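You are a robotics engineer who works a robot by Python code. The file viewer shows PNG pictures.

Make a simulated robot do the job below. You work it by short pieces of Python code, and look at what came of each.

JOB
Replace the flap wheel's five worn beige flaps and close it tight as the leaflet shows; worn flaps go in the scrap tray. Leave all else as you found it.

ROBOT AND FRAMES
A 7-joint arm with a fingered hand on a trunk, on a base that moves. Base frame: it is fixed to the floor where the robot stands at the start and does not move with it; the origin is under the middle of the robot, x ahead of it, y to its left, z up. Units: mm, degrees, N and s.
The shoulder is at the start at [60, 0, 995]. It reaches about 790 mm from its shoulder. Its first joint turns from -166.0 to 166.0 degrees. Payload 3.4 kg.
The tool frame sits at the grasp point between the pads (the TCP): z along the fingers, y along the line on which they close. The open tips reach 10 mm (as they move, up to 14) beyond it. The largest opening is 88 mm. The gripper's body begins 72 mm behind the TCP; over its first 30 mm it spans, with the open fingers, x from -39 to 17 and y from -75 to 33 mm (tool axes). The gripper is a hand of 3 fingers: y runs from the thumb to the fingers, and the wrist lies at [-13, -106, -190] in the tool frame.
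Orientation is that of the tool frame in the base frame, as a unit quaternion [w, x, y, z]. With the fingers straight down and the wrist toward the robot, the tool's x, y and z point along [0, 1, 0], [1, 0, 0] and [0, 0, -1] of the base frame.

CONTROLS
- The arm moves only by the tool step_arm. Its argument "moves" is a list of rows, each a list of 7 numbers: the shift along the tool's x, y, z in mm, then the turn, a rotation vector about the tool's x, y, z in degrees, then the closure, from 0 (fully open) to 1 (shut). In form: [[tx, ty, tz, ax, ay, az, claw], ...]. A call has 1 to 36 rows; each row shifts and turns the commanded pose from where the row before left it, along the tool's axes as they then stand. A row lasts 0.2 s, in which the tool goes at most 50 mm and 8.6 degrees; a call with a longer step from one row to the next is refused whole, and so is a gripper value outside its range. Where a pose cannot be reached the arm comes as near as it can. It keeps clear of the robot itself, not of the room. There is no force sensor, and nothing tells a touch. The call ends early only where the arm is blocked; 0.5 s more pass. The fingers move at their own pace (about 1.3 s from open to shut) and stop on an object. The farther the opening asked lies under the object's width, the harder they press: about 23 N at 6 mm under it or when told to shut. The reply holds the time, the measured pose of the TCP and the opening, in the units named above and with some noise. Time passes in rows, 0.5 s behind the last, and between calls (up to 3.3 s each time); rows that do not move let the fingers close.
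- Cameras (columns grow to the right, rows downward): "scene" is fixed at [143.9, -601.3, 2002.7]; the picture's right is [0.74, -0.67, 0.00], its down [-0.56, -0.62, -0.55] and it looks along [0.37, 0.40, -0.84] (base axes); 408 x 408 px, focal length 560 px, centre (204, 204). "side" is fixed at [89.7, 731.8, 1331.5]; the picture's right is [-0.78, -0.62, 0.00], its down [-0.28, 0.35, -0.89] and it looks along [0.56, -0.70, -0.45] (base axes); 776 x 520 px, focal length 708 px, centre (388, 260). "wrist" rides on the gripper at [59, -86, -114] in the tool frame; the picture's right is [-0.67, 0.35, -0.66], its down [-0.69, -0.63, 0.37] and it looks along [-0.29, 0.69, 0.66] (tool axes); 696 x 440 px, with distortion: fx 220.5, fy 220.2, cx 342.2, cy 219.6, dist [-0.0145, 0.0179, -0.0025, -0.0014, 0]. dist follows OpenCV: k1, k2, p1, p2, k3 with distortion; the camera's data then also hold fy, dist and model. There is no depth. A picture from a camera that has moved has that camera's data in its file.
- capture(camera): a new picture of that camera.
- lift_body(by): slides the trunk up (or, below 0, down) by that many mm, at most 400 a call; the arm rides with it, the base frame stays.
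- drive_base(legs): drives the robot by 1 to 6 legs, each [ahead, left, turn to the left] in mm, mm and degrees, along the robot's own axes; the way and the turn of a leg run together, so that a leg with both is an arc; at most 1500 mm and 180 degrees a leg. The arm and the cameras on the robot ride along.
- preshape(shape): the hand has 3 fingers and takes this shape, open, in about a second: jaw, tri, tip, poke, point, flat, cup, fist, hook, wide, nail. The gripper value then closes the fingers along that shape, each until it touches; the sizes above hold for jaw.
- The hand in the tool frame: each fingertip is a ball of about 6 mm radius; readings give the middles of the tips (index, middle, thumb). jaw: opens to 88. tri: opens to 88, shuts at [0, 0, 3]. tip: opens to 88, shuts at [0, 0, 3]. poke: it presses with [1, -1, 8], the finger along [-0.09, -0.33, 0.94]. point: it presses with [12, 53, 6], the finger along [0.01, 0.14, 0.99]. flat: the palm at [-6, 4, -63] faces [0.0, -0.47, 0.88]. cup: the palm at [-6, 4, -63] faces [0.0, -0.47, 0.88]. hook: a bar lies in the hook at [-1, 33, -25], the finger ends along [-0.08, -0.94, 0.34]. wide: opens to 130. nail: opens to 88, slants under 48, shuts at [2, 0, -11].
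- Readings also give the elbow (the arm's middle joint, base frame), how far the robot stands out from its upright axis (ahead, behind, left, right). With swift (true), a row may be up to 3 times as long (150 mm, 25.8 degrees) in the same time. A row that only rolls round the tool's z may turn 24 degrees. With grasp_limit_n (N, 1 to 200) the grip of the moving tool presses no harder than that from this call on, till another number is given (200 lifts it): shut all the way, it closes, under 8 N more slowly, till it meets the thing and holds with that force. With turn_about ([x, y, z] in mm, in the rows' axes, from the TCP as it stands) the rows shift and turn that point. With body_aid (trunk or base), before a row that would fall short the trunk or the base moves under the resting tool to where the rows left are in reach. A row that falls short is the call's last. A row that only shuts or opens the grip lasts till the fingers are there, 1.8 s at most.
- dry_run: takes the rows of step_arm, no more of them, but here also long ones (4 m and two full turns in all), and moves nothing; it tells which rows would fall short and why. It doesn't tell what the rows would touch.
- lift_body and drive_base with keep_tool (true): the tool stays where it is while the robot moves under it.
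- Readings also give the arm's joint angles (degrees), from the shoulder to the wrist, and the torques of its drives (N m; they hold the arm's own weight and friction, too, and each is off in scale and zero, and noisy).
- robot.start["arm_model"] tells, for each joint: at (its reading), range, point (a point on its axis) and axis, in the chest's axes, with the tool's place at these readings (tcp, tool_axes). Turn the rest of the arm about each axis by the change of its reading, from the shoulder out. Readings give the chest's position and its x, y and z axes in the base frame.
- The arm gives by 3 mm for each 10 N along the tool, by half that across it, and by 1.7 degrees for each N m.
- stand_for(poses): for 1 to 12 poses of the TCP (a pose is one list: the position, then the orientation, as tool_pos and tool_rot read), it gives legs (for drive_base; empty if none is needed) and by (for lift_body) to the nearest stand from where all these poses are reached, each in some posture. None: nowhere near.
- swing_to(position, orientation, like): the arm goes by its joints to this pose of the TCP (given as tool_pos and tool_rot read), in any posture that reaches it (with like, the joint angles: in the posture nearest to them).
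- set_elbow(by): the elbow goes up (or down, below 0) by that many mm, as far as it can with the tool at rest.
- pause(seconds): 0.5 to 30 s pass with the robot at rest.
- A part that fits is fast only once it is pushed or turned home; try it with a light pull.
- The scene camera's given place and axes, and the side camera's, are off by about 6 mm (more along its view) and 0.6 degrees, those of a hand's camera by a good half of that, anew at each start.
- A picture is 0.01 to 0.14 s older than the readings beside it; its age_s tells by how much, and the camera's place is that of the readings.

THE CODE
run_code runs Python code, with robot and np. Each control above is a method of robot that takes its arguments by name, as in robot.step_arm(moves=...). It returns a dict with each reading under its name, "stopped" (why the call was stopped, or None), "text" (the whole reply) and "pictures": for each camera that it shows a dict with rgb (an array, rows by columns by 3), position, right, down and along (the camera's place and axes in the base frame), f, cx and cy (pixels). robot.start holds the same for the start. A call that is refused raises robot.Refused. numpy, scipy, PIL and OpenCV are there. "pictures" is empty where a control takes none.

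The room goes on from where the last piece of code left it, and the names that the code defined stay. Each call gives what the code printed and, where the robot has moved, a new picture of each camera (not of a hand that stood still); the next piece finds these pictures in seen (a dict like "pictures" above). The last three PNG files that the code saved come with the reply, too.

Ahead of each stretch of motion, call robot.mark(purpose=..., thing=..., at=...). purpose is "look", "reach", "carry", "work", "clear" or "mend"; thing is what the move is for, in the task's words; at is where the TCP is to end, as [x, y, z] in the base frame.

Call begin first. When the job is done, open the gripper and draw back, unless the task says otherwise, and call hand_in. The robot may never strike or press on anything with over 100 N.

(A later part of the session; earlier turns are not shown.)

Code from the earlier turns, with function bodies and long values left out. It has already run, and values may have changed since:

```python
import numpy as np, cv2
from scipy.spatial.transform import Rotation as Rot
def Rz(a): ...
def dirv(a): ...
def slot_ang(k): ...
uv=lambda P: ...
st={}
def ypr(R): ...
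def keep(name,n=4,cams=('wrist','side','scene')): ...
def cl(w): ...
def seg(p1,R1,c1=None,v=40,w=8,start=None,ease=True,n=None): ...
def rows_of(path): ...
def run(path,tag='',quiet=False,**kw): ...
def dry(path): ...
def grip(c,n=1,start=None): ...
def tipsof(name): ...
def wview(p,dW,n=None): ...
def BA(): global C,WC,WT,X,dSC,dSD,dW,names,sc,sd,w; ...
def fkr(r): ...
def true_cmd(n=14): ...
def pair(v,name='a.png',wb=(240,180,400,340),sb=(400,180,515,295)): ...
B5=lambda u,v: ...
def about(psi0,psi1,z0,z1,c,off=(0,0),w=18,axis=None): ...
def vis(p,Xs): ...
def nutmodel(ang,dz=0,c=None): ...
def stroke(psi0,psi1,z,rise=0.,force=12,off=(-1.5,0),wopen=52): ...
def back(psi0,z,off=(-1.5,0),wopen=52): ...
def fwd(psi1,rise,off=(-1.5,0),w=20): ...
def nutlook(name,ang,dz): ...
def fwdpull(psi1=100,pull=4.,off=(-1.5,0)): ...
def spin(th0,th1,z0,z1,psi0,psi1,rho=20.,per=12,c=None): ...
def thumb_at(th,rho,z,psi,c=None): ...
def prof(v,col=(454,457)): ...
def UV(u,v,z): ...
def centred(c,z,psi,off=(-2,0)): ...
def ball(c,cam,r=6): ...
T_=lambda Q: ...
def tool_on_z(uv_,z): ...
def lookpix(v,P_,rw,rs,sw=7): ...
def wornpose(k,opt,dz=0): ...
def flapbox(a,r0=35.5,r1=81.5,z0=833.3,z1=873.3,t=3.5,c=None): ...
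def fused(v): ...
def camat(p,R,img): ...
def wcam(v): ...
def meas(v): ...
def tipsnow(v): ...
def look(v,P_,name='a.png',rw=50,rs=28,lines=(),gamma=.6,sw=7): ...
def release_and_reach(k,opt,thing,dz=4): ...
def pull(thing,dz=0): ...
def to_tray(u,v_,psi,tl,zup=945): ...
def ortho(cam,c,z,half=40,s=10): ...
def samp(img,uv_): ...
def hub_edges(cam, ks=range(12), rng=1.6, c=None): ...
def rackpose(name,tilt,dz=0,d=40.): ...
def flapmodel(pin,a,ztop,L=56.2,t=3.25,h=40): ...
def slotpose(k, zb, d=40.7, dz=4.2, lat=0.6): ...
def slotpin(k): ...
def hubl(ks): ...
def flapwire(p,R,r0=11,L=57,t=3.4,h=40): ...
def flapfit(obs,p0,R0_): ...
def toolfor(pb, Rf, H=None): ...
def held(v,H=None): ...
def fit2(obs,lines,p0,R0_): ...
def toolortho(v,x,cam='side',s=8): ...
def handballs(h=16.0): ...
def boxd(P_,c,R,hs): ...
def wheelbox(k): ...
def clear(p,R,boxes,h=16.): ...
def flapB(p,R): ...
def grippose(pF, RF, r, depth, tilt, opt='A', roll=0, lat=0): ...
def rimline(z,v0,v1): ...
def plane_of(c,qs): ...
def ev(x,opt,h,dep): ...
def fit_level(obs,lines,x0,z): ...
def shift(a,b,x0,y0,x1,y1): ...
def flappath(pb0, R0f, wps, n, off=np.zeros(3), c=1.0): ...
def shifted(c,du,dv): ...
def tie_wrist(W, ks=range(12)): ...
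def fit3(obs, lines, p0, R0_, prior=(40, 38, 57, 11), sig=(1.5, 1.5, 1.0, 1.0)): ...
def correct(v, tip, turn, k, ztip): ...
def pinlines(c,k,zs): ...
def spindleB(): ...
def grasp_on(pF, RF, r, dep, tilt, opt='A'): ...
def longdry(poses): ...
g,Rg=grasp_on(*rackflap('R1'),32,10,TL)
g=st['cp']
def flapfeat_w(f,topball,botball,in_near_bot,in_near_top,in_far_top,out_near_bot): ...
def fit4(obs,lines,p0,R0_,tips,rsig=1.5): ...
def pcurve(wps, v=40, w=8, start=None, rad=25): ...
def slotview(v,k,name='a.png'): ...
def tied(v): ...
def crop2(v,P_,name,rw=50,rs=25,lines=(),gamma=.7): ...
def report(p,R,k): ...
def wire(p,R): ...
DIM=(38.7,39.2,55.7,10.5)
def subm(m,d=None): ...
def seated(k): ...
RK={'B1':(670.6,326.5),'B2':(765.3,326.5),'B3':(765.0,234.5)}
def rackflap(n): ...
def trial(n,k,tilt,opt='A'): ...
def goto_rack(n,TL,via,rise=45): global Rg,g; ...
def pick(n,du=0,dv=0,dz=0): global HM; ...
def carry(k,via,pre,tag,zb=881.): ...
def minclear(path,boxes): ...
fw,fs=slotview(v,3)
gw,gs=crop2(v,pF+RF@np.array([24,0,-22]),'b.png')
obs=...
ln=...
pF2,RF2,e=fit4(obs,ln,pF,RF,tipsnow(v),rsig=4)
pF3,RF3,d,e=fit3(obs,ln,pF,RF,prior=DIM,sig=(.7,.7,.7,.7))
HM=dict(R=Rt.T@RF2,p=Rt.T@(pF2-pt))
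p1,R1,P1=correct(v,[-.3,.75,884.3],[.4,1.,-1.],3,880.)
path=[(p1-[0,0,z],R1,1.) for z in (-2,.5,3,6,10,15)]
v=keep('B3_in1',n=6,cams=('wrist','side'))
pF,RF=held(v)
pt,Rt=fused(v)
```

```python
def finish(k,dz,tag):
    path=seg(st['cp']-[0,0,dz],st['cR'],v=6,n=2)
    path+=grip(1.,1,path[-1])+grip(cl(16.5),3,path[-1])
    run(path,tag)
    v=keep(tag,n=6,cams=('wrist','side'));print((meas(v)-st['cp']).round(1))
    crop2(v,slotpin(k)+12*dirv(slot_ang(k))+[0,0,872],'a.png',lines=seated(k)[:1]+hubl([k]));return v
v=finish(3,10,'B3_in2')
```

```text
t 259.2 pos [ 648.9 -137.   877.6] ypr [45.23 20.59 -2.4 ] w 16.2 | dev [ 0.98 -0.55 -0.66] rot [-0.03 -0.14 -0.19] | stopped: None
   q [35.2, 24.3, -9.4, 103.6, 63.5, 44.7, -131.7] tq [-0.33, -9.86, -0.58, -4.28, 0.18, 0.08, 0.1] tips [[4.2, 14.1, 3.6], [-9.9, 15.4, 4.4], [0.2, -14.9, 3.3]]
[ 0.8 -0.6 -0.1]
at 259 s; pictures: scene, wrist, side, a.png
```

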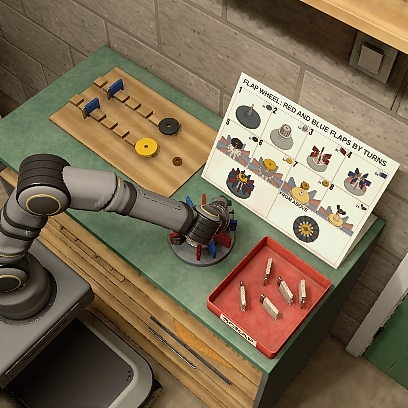

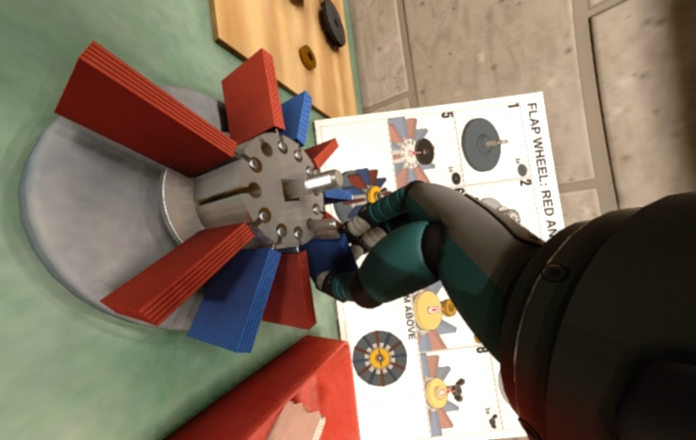

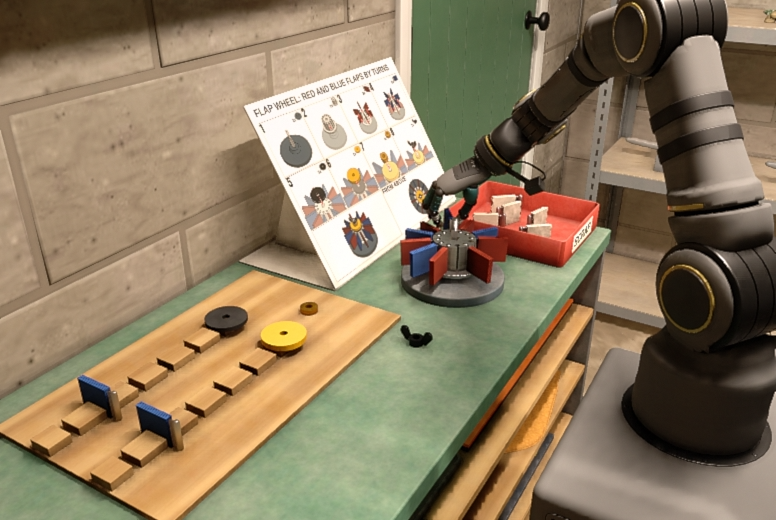

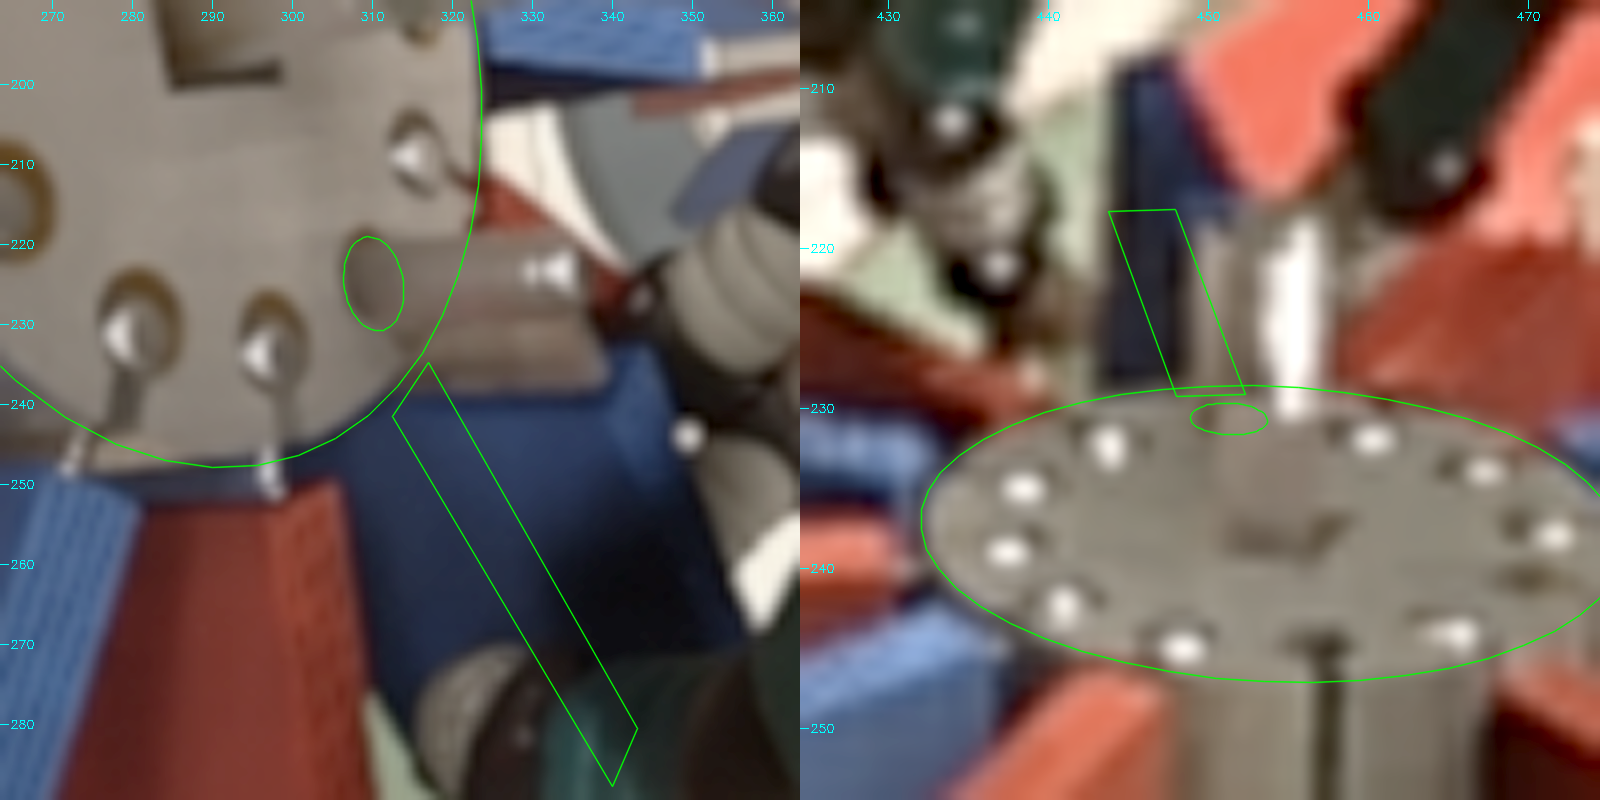

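```python
robot.mark(purpose='work',thing='new blue flap',at=[float(x) for x in st['cp']-[0,0,7]])
path=grip(1.,2)
path+=seg(st['cp']-[0,0,7],st['cR'],v=4,n=2,start=path[-1])
path+=grip(1.,1,path[-1])+grip(cl(15.7),3,path[-1])
run(path,'B3 in 3')
v=keep('B3_in3',n=6,cams=('wrist','side'));print((meas(v)-st['cp']).round(1))
crop2(v,slotpin(3)+12*dirv(slot_ang(3))+[0,0,872],'a.png',lines=seated(3)[:1]+hubl([3]));
```

```text
t 262.2 pos [ 649.1 -137.2  871.5] ypr [45.22 20.48 -2.35] w 14.3 | dev [ 1.18 -0.75  0.24] rot [ 0.01 -0.04 -0.19] | stopped: None
   q [35.6, 25.0, -9.0, 103.9, 64.5, 44.2, -133.1] tq [-0.29, -9.75, -0.43, -4.43, 0.17, 0.13, 0.1] tips [[4.8, 12.7, 3.3], [-8.9, 14.6, 3.6], [0.0, -14.0, 3.4]]
[ 0.4 -0.6  0.5]
at 262 s; pictures: scene, wrist, side, a.png
```

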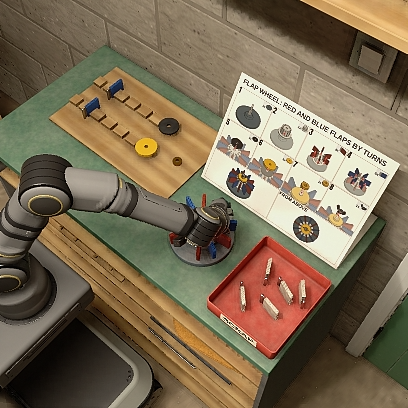

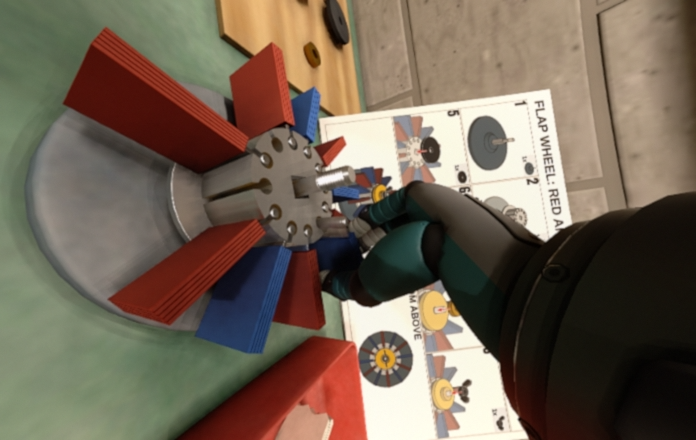

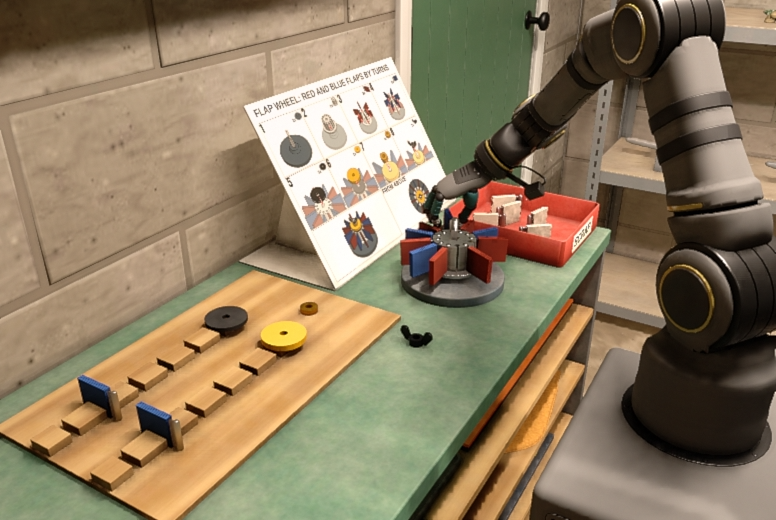

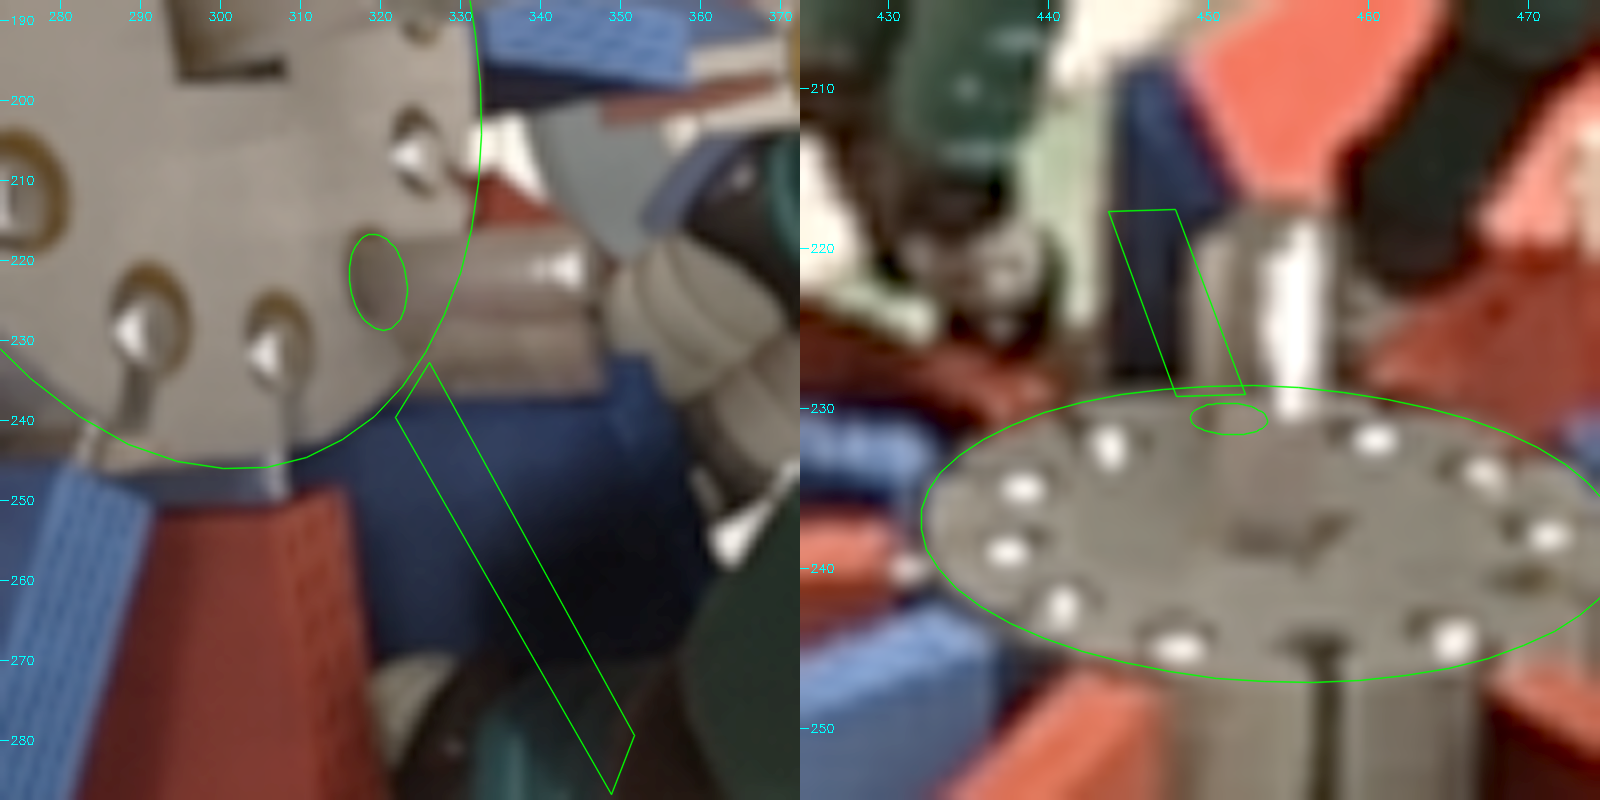

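```python
def presspath(k,v,ztop,rr=15.):
    Rs=Rz(slot_ang(k));ti=tipsnow(v)[0];p0=st['cp'];R=st['cR']
    tgt=slotpin(k)+rr*Rs[:,0];d=np.r_[(tgt-ti)[:2],0];zup=ztop+6+3.5-ti[2];zdn=873.3+6+.3-ti[2]
    c=st['c']
    path=seg(p0+[0,0,zup],R,v=14)
    path+=[(p0+d*.5+[0,0,zup+2],R,c),(p0+d+[0,0,zup+1],R,c),(p0+d+[0,0,zup-1],R,c)]
    return path,p0+d+[0,0,zdn]
path,pend=presspath(3,v,891.)
print(pend.round(1));dry(path+[(pend,st['cR'],st['c'])])
B=handballs(13.5);off=meas(v)-st['cp']
print(np.round(clear(pend+off,st['cR'],[wheelbox(2),wheelbox(4),wheelbox(5),spindleB()],13.5),1))
robot.mark(purpose='work',thing='new blue flap',at=[float(x) for x in pend])
run(path,'over B3')
v=keep('B3_pre',n=6,cams=('wrist','side'));Rs=Rz(slot_ang(3));print([(Rs.T@(t-slotpin(3))).round(1) for t in tipsnow(v)])
crop2(v,slotpin(3)+12*dirv(slot_ang(3))+[0,0,885],'a.png',lines=seated(3)[:1]+hubl([3]));
```

```text
[ 628.  -133.4  883.3]
every row is in reach
fingertips at the last pose, as now bent (base frame): [[635.0, -122.0, 879.0], [646.0, -131.0, 883.0], [620.0, -144.0, 880.0]]
[ 9.7  1.7 16.6 18. ]
t 264.0 pos [ 629.7 -133.4  904.5] ypr [45.65 20.54 -2.43] w 14.4 | dev [ 1.72 -0.01  1.27] rot [ 0.03 -0.13  0.23] | stopped: None
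   q [35.4, 18.1, -10.5, 107.2, 60.4, 46.9, -129.6] tq [-0.02, -8.45, -0.52, -4.42, 0.17, 0.09, 0.06] tips [[5.0, 14.6, 3.0], [-8.9, 14.6, 3.6], [0.0, -14.0, 3.4]]
[array([ 14.4,   2.3, 900. ]), array([ 27.6,   2.8, 904.3]), array([ 20.7, -26. , 900.2])]
at 264 s; pictures: scene, wrist, side, a.png
```

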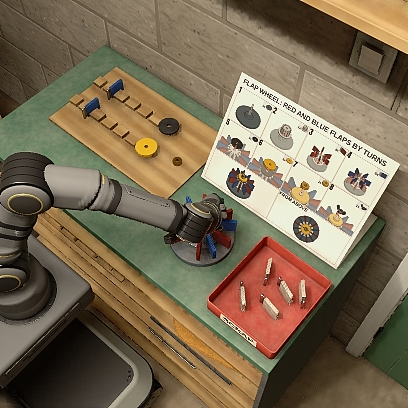

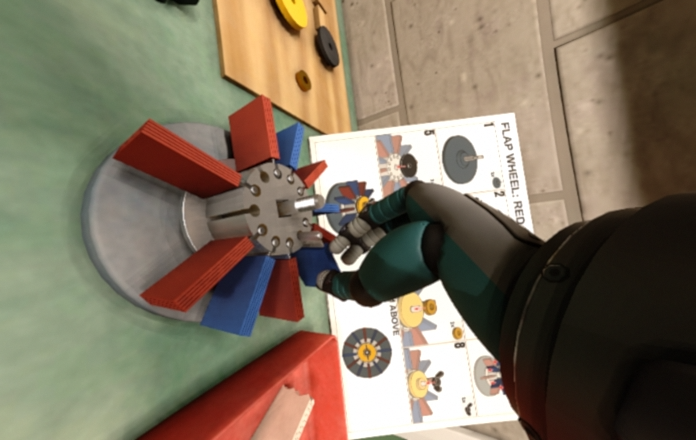

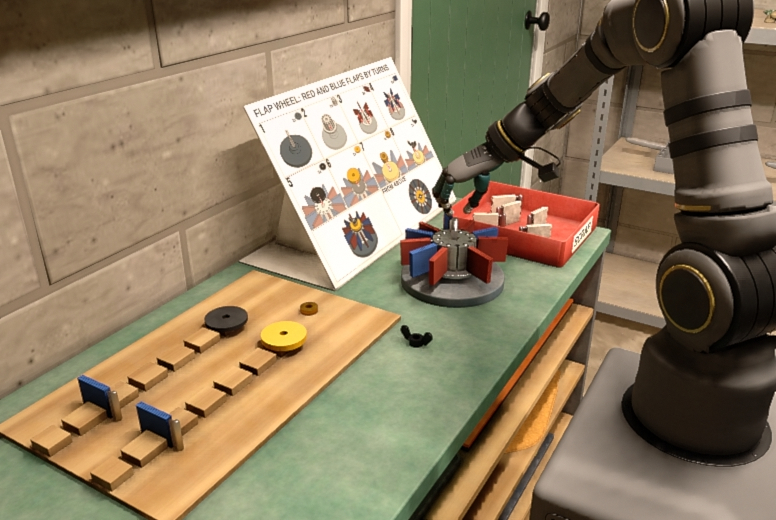

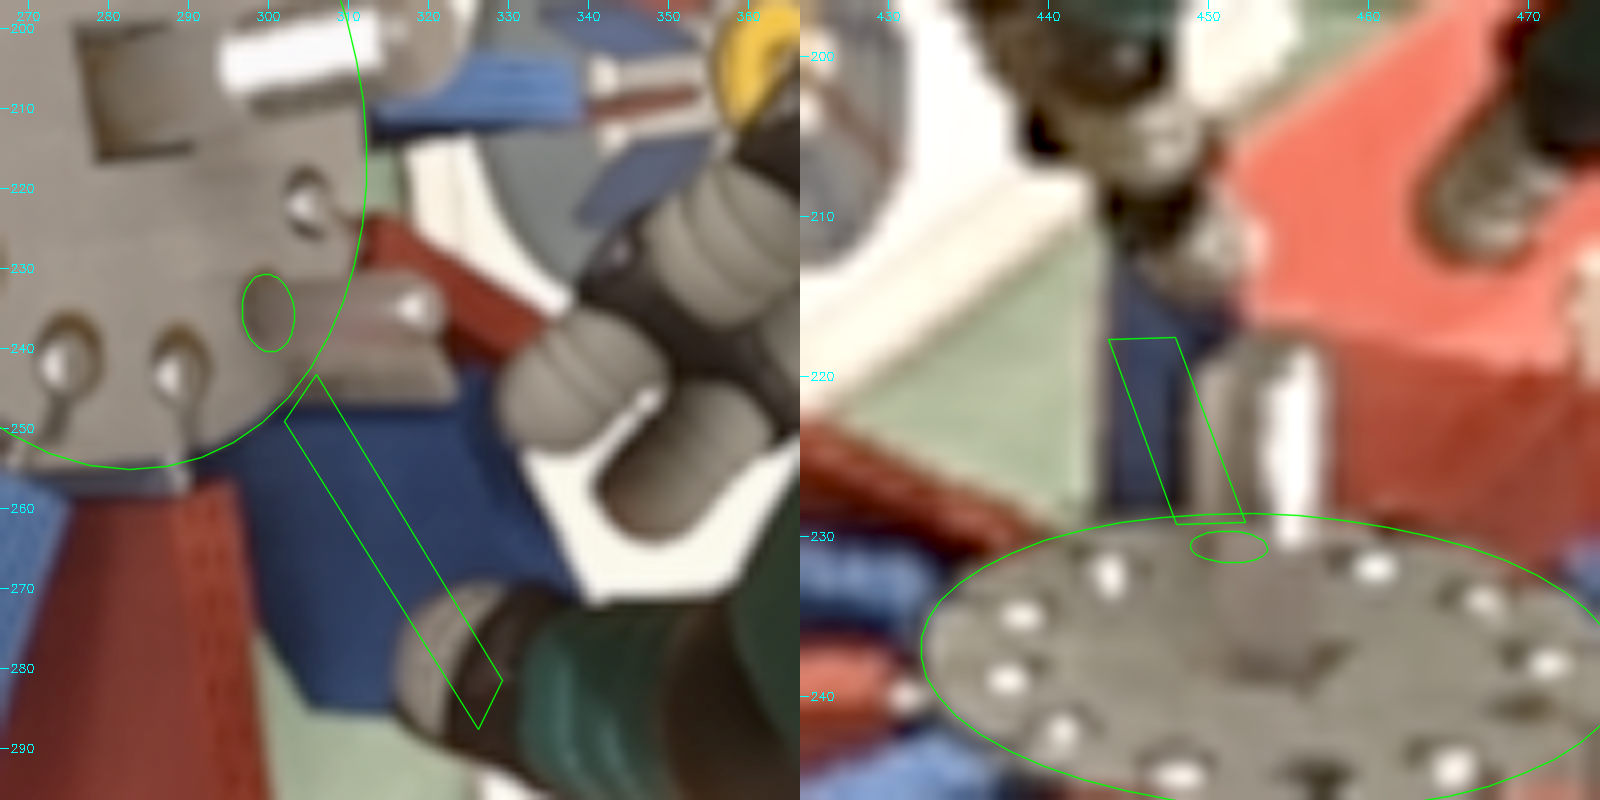

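```python
p1=st['cp']+Rs@np.array([-1.,-1.4,0])
run([(p1-[0,0,z],st['cR'],st['c']) for z in (1.5,4.5,7.5,10.5)],'press B3')
v=keep('B3_press',n=6,cams=('wrist','side'));print([(Rs.T@(t-slotpin(3))).round(1) for t in tipsnow(v)])
crop2(v,slotpin(3)+12*dirv(slot_ang(3))+[0,0,880],'a.png',lines=seated(3)[:1]+hubl([3]));
```

```text
t 265.4 pos [ 627.6 -135.4  893.3] ypr [45.65 20.54 -2.43] w 14.6 | dev [ 1.33 -1.8   0.57] rot [ 0.03 -0.13  0.23] | stopped: None
   q [36.0, 19.3, -10.1, 107.8, 62.0, 46.3, -131.9] tq [-0.82, -9.24, -0.45, -4.29, 0.16, -0.02, 0.14] tips [[6.2, 13.3, 2.9], [-8.9, 14.6, 3.6], [0.0, -14.0, 3.4]]
[array([ 13.6,  -0.9, 889. ]), array([ 27.9,   1. , 893.7]), array([ 21. , -27.8, 889.5])]
at 265 s; pictures: scene, wrist, side, a.png
```

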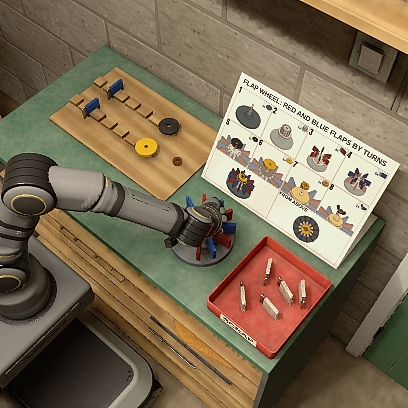

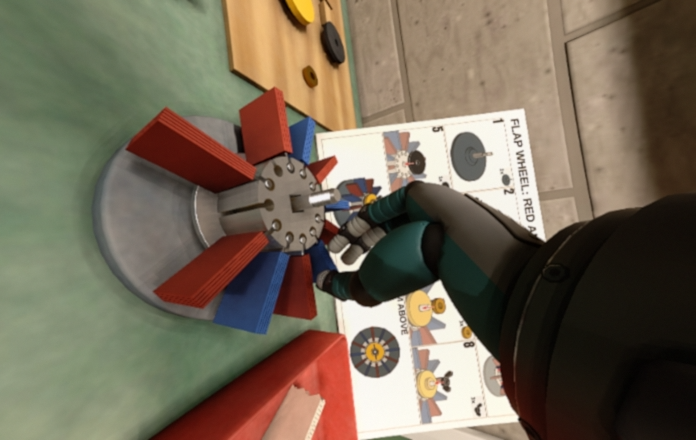

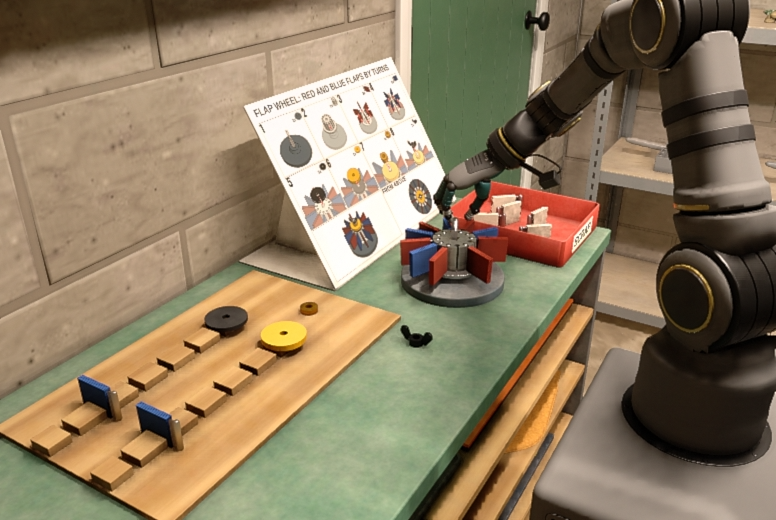

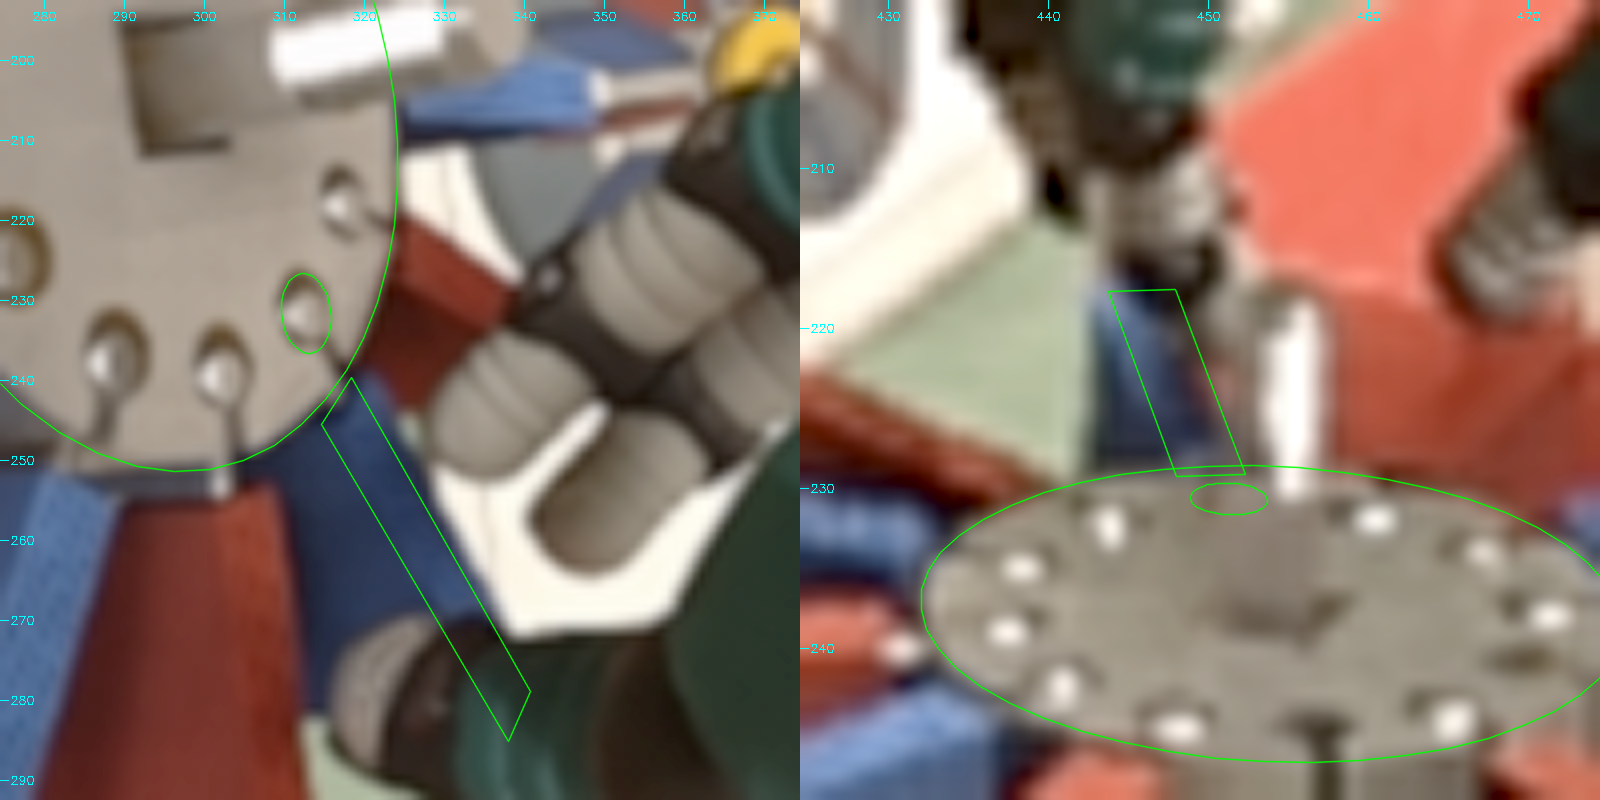

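```python
def goto_rack(n,TL,via,rise=45,dep=9.5,hov=28):
    global g,Rg
    p0=st['cp'];g,Rg=grasp_on(*rackflap(n),32,dep,TL)
    path=seg(p0+[0,0,rise],st['cR'],cl(20),v=25,ease=False)
    path+=pcurve([(p0+[0,0,rise+25],st['cR'],cl(20))]+[(p,a,cl(20)) for p,a in via]+[(g+[0,0,62],Rg,cl(20)),(g+[0,0,hov],Rg,cl(20))],v=44,w=8,start=path[-1],rad=35)
    tx=robot.dry_run(moves=rows_of(path[:36]))['text'];print(len(path),tx[:300]);assert tx.startswith('every row')
    robot.mark(purpose='reach',thing='new blue flap',at=[float(x) for x in g])
    run(path,'to '+n)
    v=keep('over_'+n,cams=('wrist','side'));print((meas(v)-st['cp']).round(1))
    pF,RF=rackflap(n)
    return (v,)+look(v,pF+RF@np.array([22,0,-18]),rw=42,rs=35,lines=flapwire(pF,RF,r0=10.5,L=55.7,h=39.5)[:3])
RK['B2']=(766.0,326.8)
v,fw,fs=goto_rack('B2',26,[(UV(685,50,940),(68,23))],rise=30)
```

```text
18 every row is in reach
fingertips at the last pose, as now bent (base frame): [[742.0, 443.0, 857.0], [756.0, 444.0, 863.0], [751.0, 416.0, 860.0]]
t 269.6 pos [749.4 430.9 863.5] ypr [97.6  25.83  0.21] w 18.4 | dev [1.63 1.43 0.38] rot [-0.23  0.14  0.  ] | stopped: None
   q [-17.5, 62.0, 6.9, 43.1, 30.9, 44.3, -96.4] tq [0.12, -14.72, 0.78, -4.99, 0.2, -0.35, 0.02] tips [[5.3, 15.3, 2.7], [-9.2, 16.3, 3.7], [-0.3, -15.4, 3.4]]
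[0.5 1.5 0.8]
at 270 s; pictures: scene, wrist, side, a.png
```

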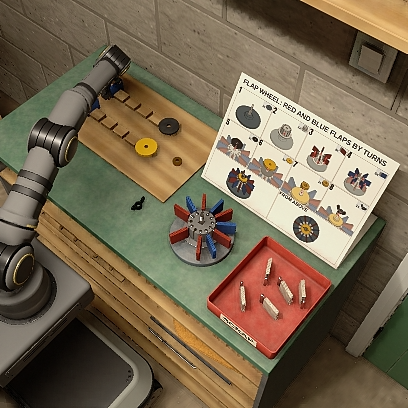

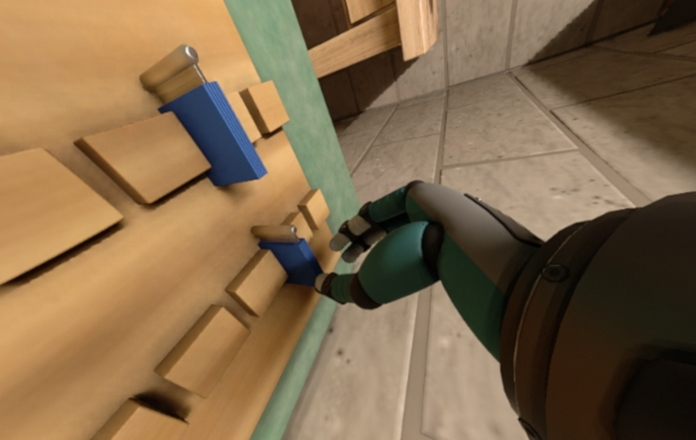

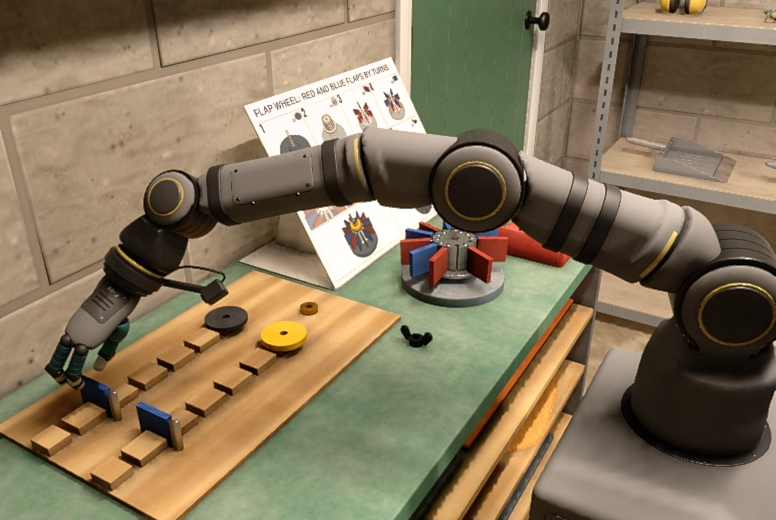

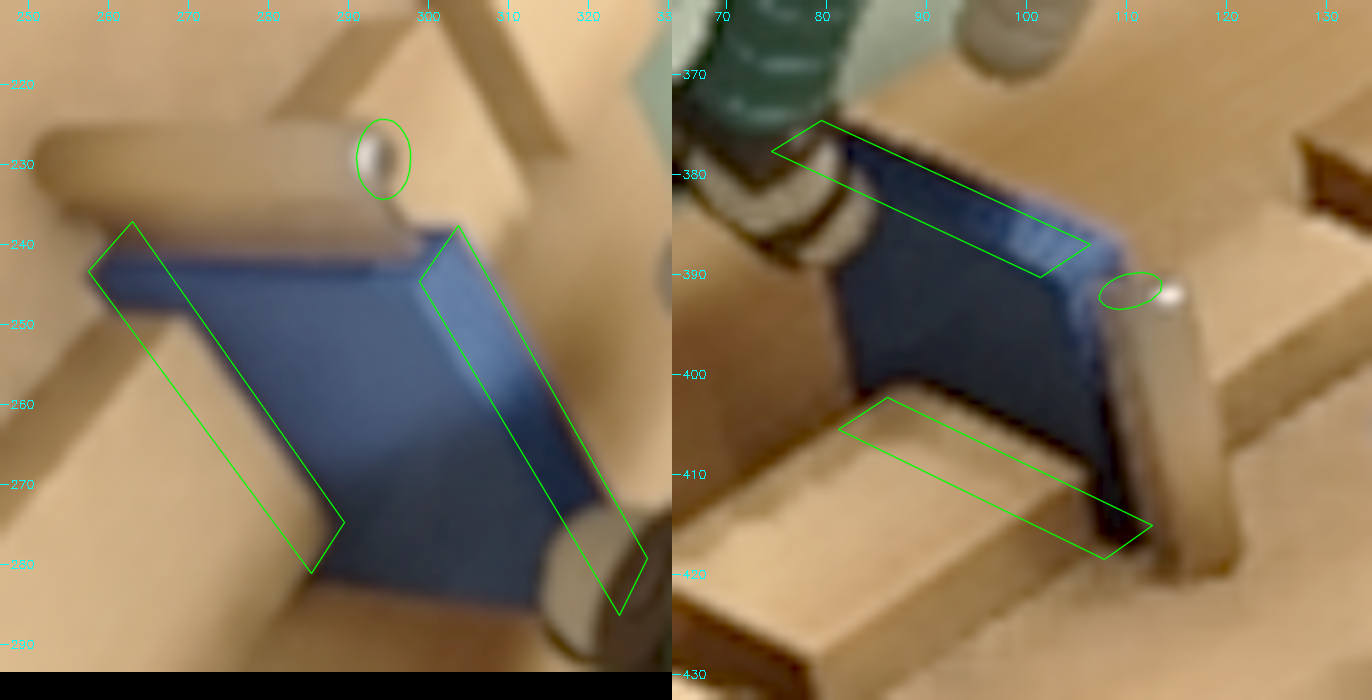

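```python
v,fw,fs=pick('B2',0,-.4,0)
```

```text
t 273.0 pos [747.1 428.  835.6] ypr [97.8  25.93  0.38] w 3.3 | dev [-0.34 -0.05  1.07] rot [-0.39  0.02  0.2 ] | stopped: None
   q [-16.5, 63.2, 8.5, 46.3, 31.6, 40.6, -99.7] tq [-0.57, -14.96, 1.72, -5.09, 0.34, -0.29, 0.1] tips [[3.1, 6.6, 2.6], [-10.8, 6.7, 4.3], [-0.9, -8.5, 2.0]]
[array([ 29.2,   5.3, -13.7]), array([42.4,  5.5, -9.1]), array([ 32.5,  -9.8, -11.3])]
at 273 s; pictures: scene, wrist, side, a.png
```

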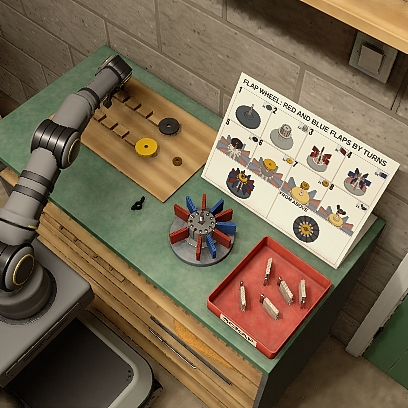

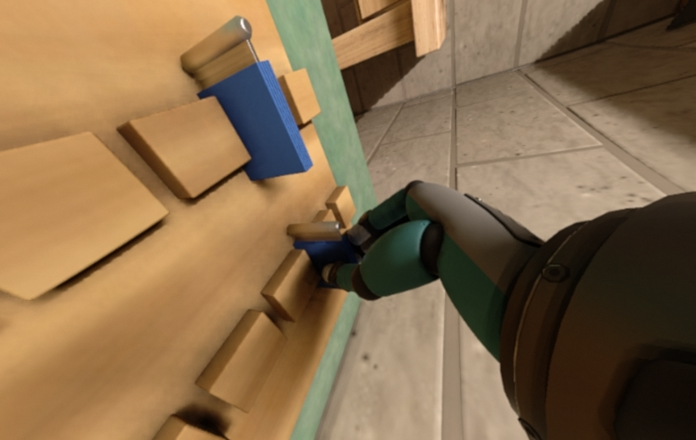

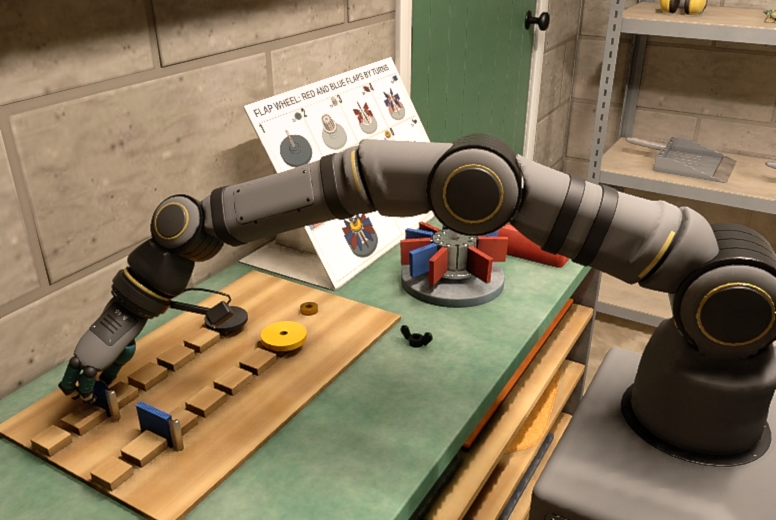

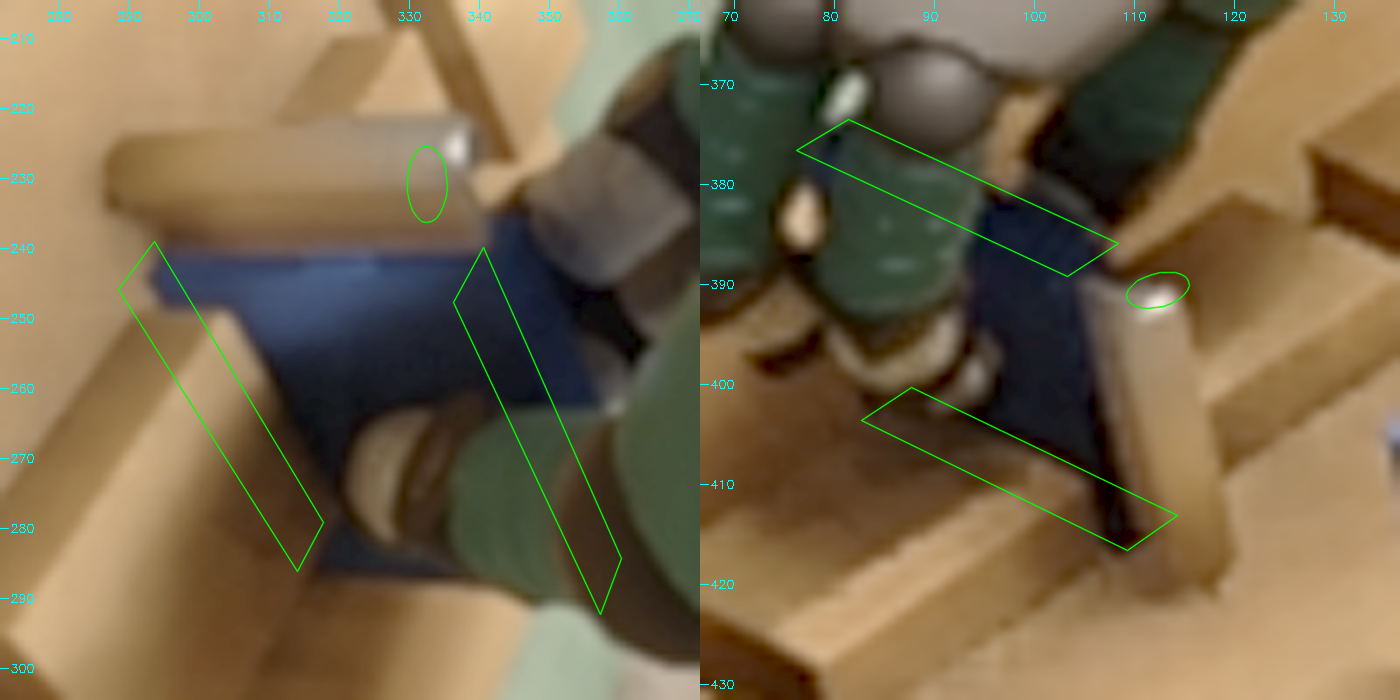

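```python
g0=st['cp'];robot.mark(purpose='carry',thing='new blue flap',at=[float(x) for x in slotpin(7)+32*dirv(slot_ang(7))+[0,0,906]])
run([(g0+[0,0,z],Rg,1.) for z in (2,5,10,17)],'lift B2')
v=keep('lift_B2',cams=('wrist','side'));pF,RF=held(v)
fw,fs=look(v,pF+RF@np.array([22,0,-18]),rw=50,rs=35)
```

```text
t 275.1 pos [746.6 428.6 852. ] ypr [97.74 25.95  0.13] w 2.6 | dev [-0.84  0.55  0.47] rot [-0.14  0.04  0.14] | stopped: None
   q [-16.7, 61.8, 8.1, 45.7, 31.1, 42.2, -98.1] tq [0.12, -14.16, 0.84, -4.81, 0.22, -0.36, 0.0] tips [[3.1, 6.6, 2.6], [-10.3, 7.3, 3.2], [-0.9, -8.5, 2.0]]
at 275 s; pictures: scene, wrist, side, a.png
```

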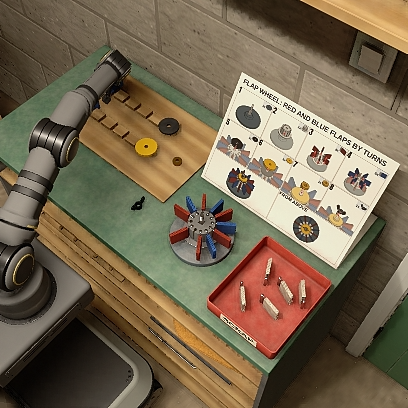

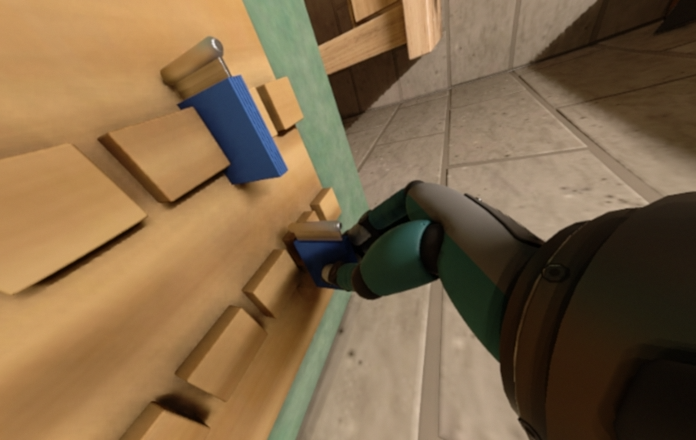

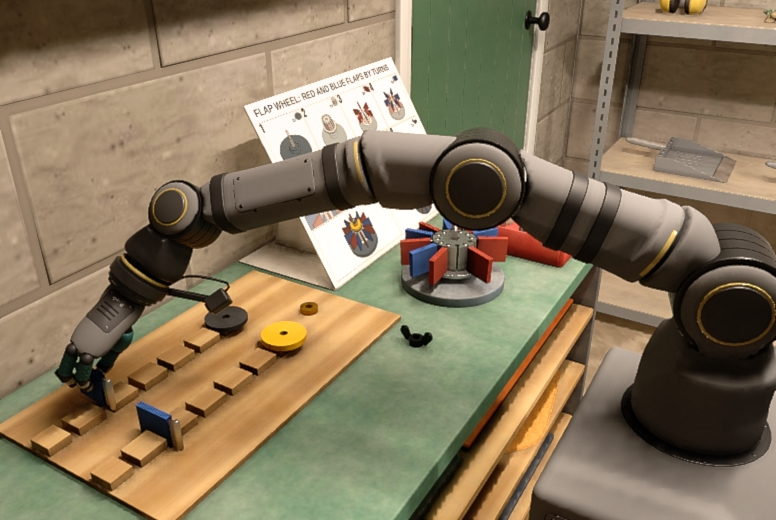

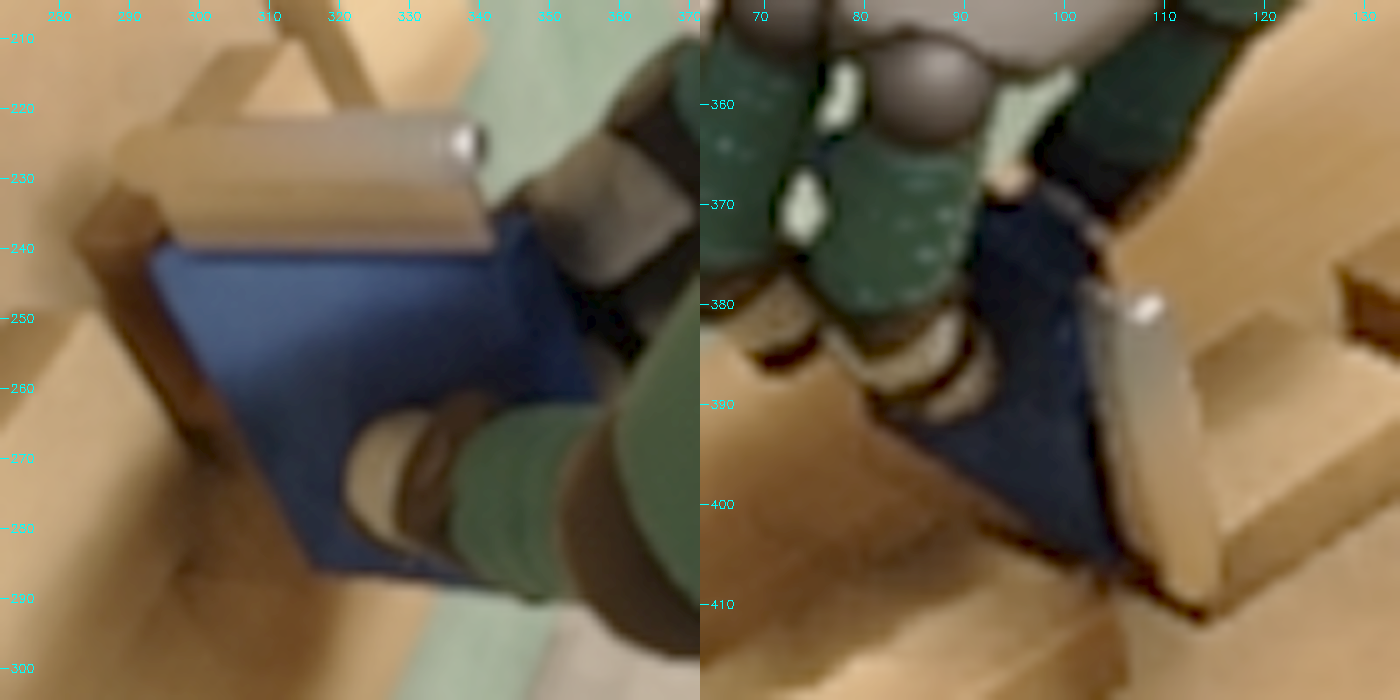

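```python
obs=flapfeat_w(fw,(450,148),(143,163),(148,262),(497,256),(527,208),(314,569))
pF2,RF2,e=fit4(obs,[],pF,RF,tipsnow(v),rsig=3);print(e,np.round(uv(pF2),1),np.degrees(Rot.from_matrix(Rz(7.6).T@RF2).as_rotvec()).round(1),[(RF2.T@(t-pF2)).round(1) for t in tipsnow(v)])
pt,Rt=fused(v);HM=dict(R=Rt.T@RF2,p=Rt.T@(pF2-pt))
def carry2(k,via,pre,zb=881.):
    t,Rt0=toolfor(slotpin(k)+[0,0,zb],Rz(slot_ang(k)));p0=st['cp'];R0_=st['cR']
    path=pcurve([(p0+[0,0,58],R0_,1)]+[(p,a,1) for p,a in via]+[(t+pre,Rt0,1)],v=42,w=8,rad=22)
    path+=pcurve([(t+[0,0,pre[2]*.7],Rt0,1),(t,Rt0,1)],v=15,start=path[-1],rad=12)
    print(len(path),t.round(1),np.round(ypr(Rt0),1));return path
path=carry2(7,[(UV(640,90,950),(5,26))],np.array([-6,12,32.]));dry(path)
print(minclear(path,[spindleB()]+[wheelbox(k) for k in (6,8,10)]))
```

```text
[-1.1 -2.2 -0.4 -2.1 -0.7  1.3  1.3  2.3  0.1  1.   0.6  0.5 -1.7 -0.7 -0.2 -1. ] [763.7 327.8 866.7] [-2.  -0.3 -2.9] [array([ 30.9,   6.6, -18.3]), array([ 43.2,   7.8, -13. ]), array([ 35. ,  -8.4, -16.5])]
28 [ 551.  -105.4  906.2] [-74.4  25.7  -1.8]
every row is in reach
fingertips at the last pose, as now bent (base frame): [[555.0, -112.0, 903.0], [544.0, -115.0, 908.0], [548.0, -99.0, 905.0]]
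[17.2 16.  16.  40.2]
at 275 s; pictures: scene, wrist, side
```

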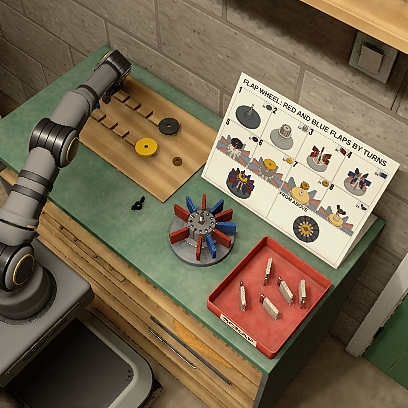

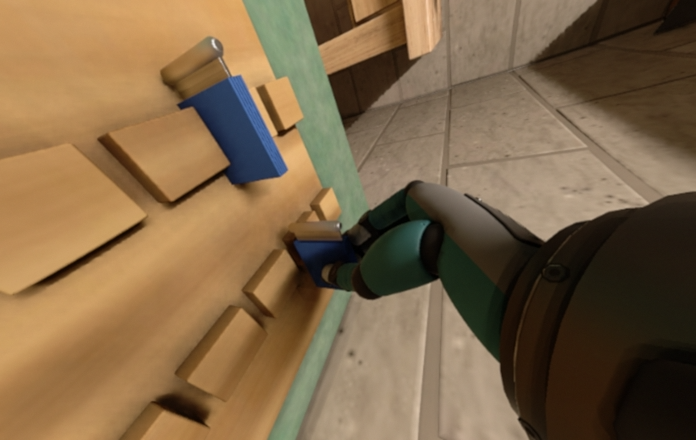

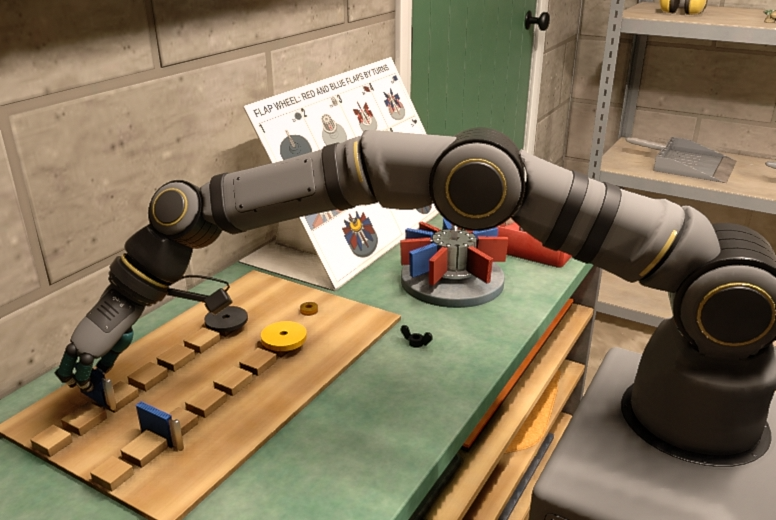

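```python
robot.mark(purpose='carry',thing='new blue flap',at=[float(x) for x in path[-1][0]])
run(path,'B2 to k7')
v=keep('B2_over',n=10,cams=('wrist','side'));print((meas(v)-st['cp']).round(1))
fw,fs=slotview(v,7);pF,RF=held(v)
gw,gs=crop2(v,pF+RF@np.array([24,0,-22]),'b.png')
```

```text
t 281.1 pos [ 551.5 -105.8  908. ] ypr [-74.51  25.85  -2.24] w 0.8 | dev [ 0.53 -0.41  1.84] rot [-0.47  0.05 -0.11] | stopped: None
   q [-47.7, 56.4, -84.0, 106.2, 12.3, 57.8, 40.0] tq [-0.18, -7.34, -5.96, -2.69, -0.36, -0.29, 0.14] tips [[3.1, 7.5, 3.2], [-10.0, 6.2, 3.5], [1.3, -8.1, 3.1]]
[ 0.6 -0.7  1.5]
tie (np.float64(0.22), np.float64(0.65), np.float64(0.3), 213)
tip ball radial,lateral,z [ -0.31   1.03 885.87] turn (roll,pitch,yaw) [ 0.4 -0.2 -0.1]
balls at [[705.0, 296.0], [226.0, 320.0]]
balls at [[1135.0, 198.0], [1118.0, 523.0]]
at 281 s; pictures: scene, wrist, side, a.png, b.png
```

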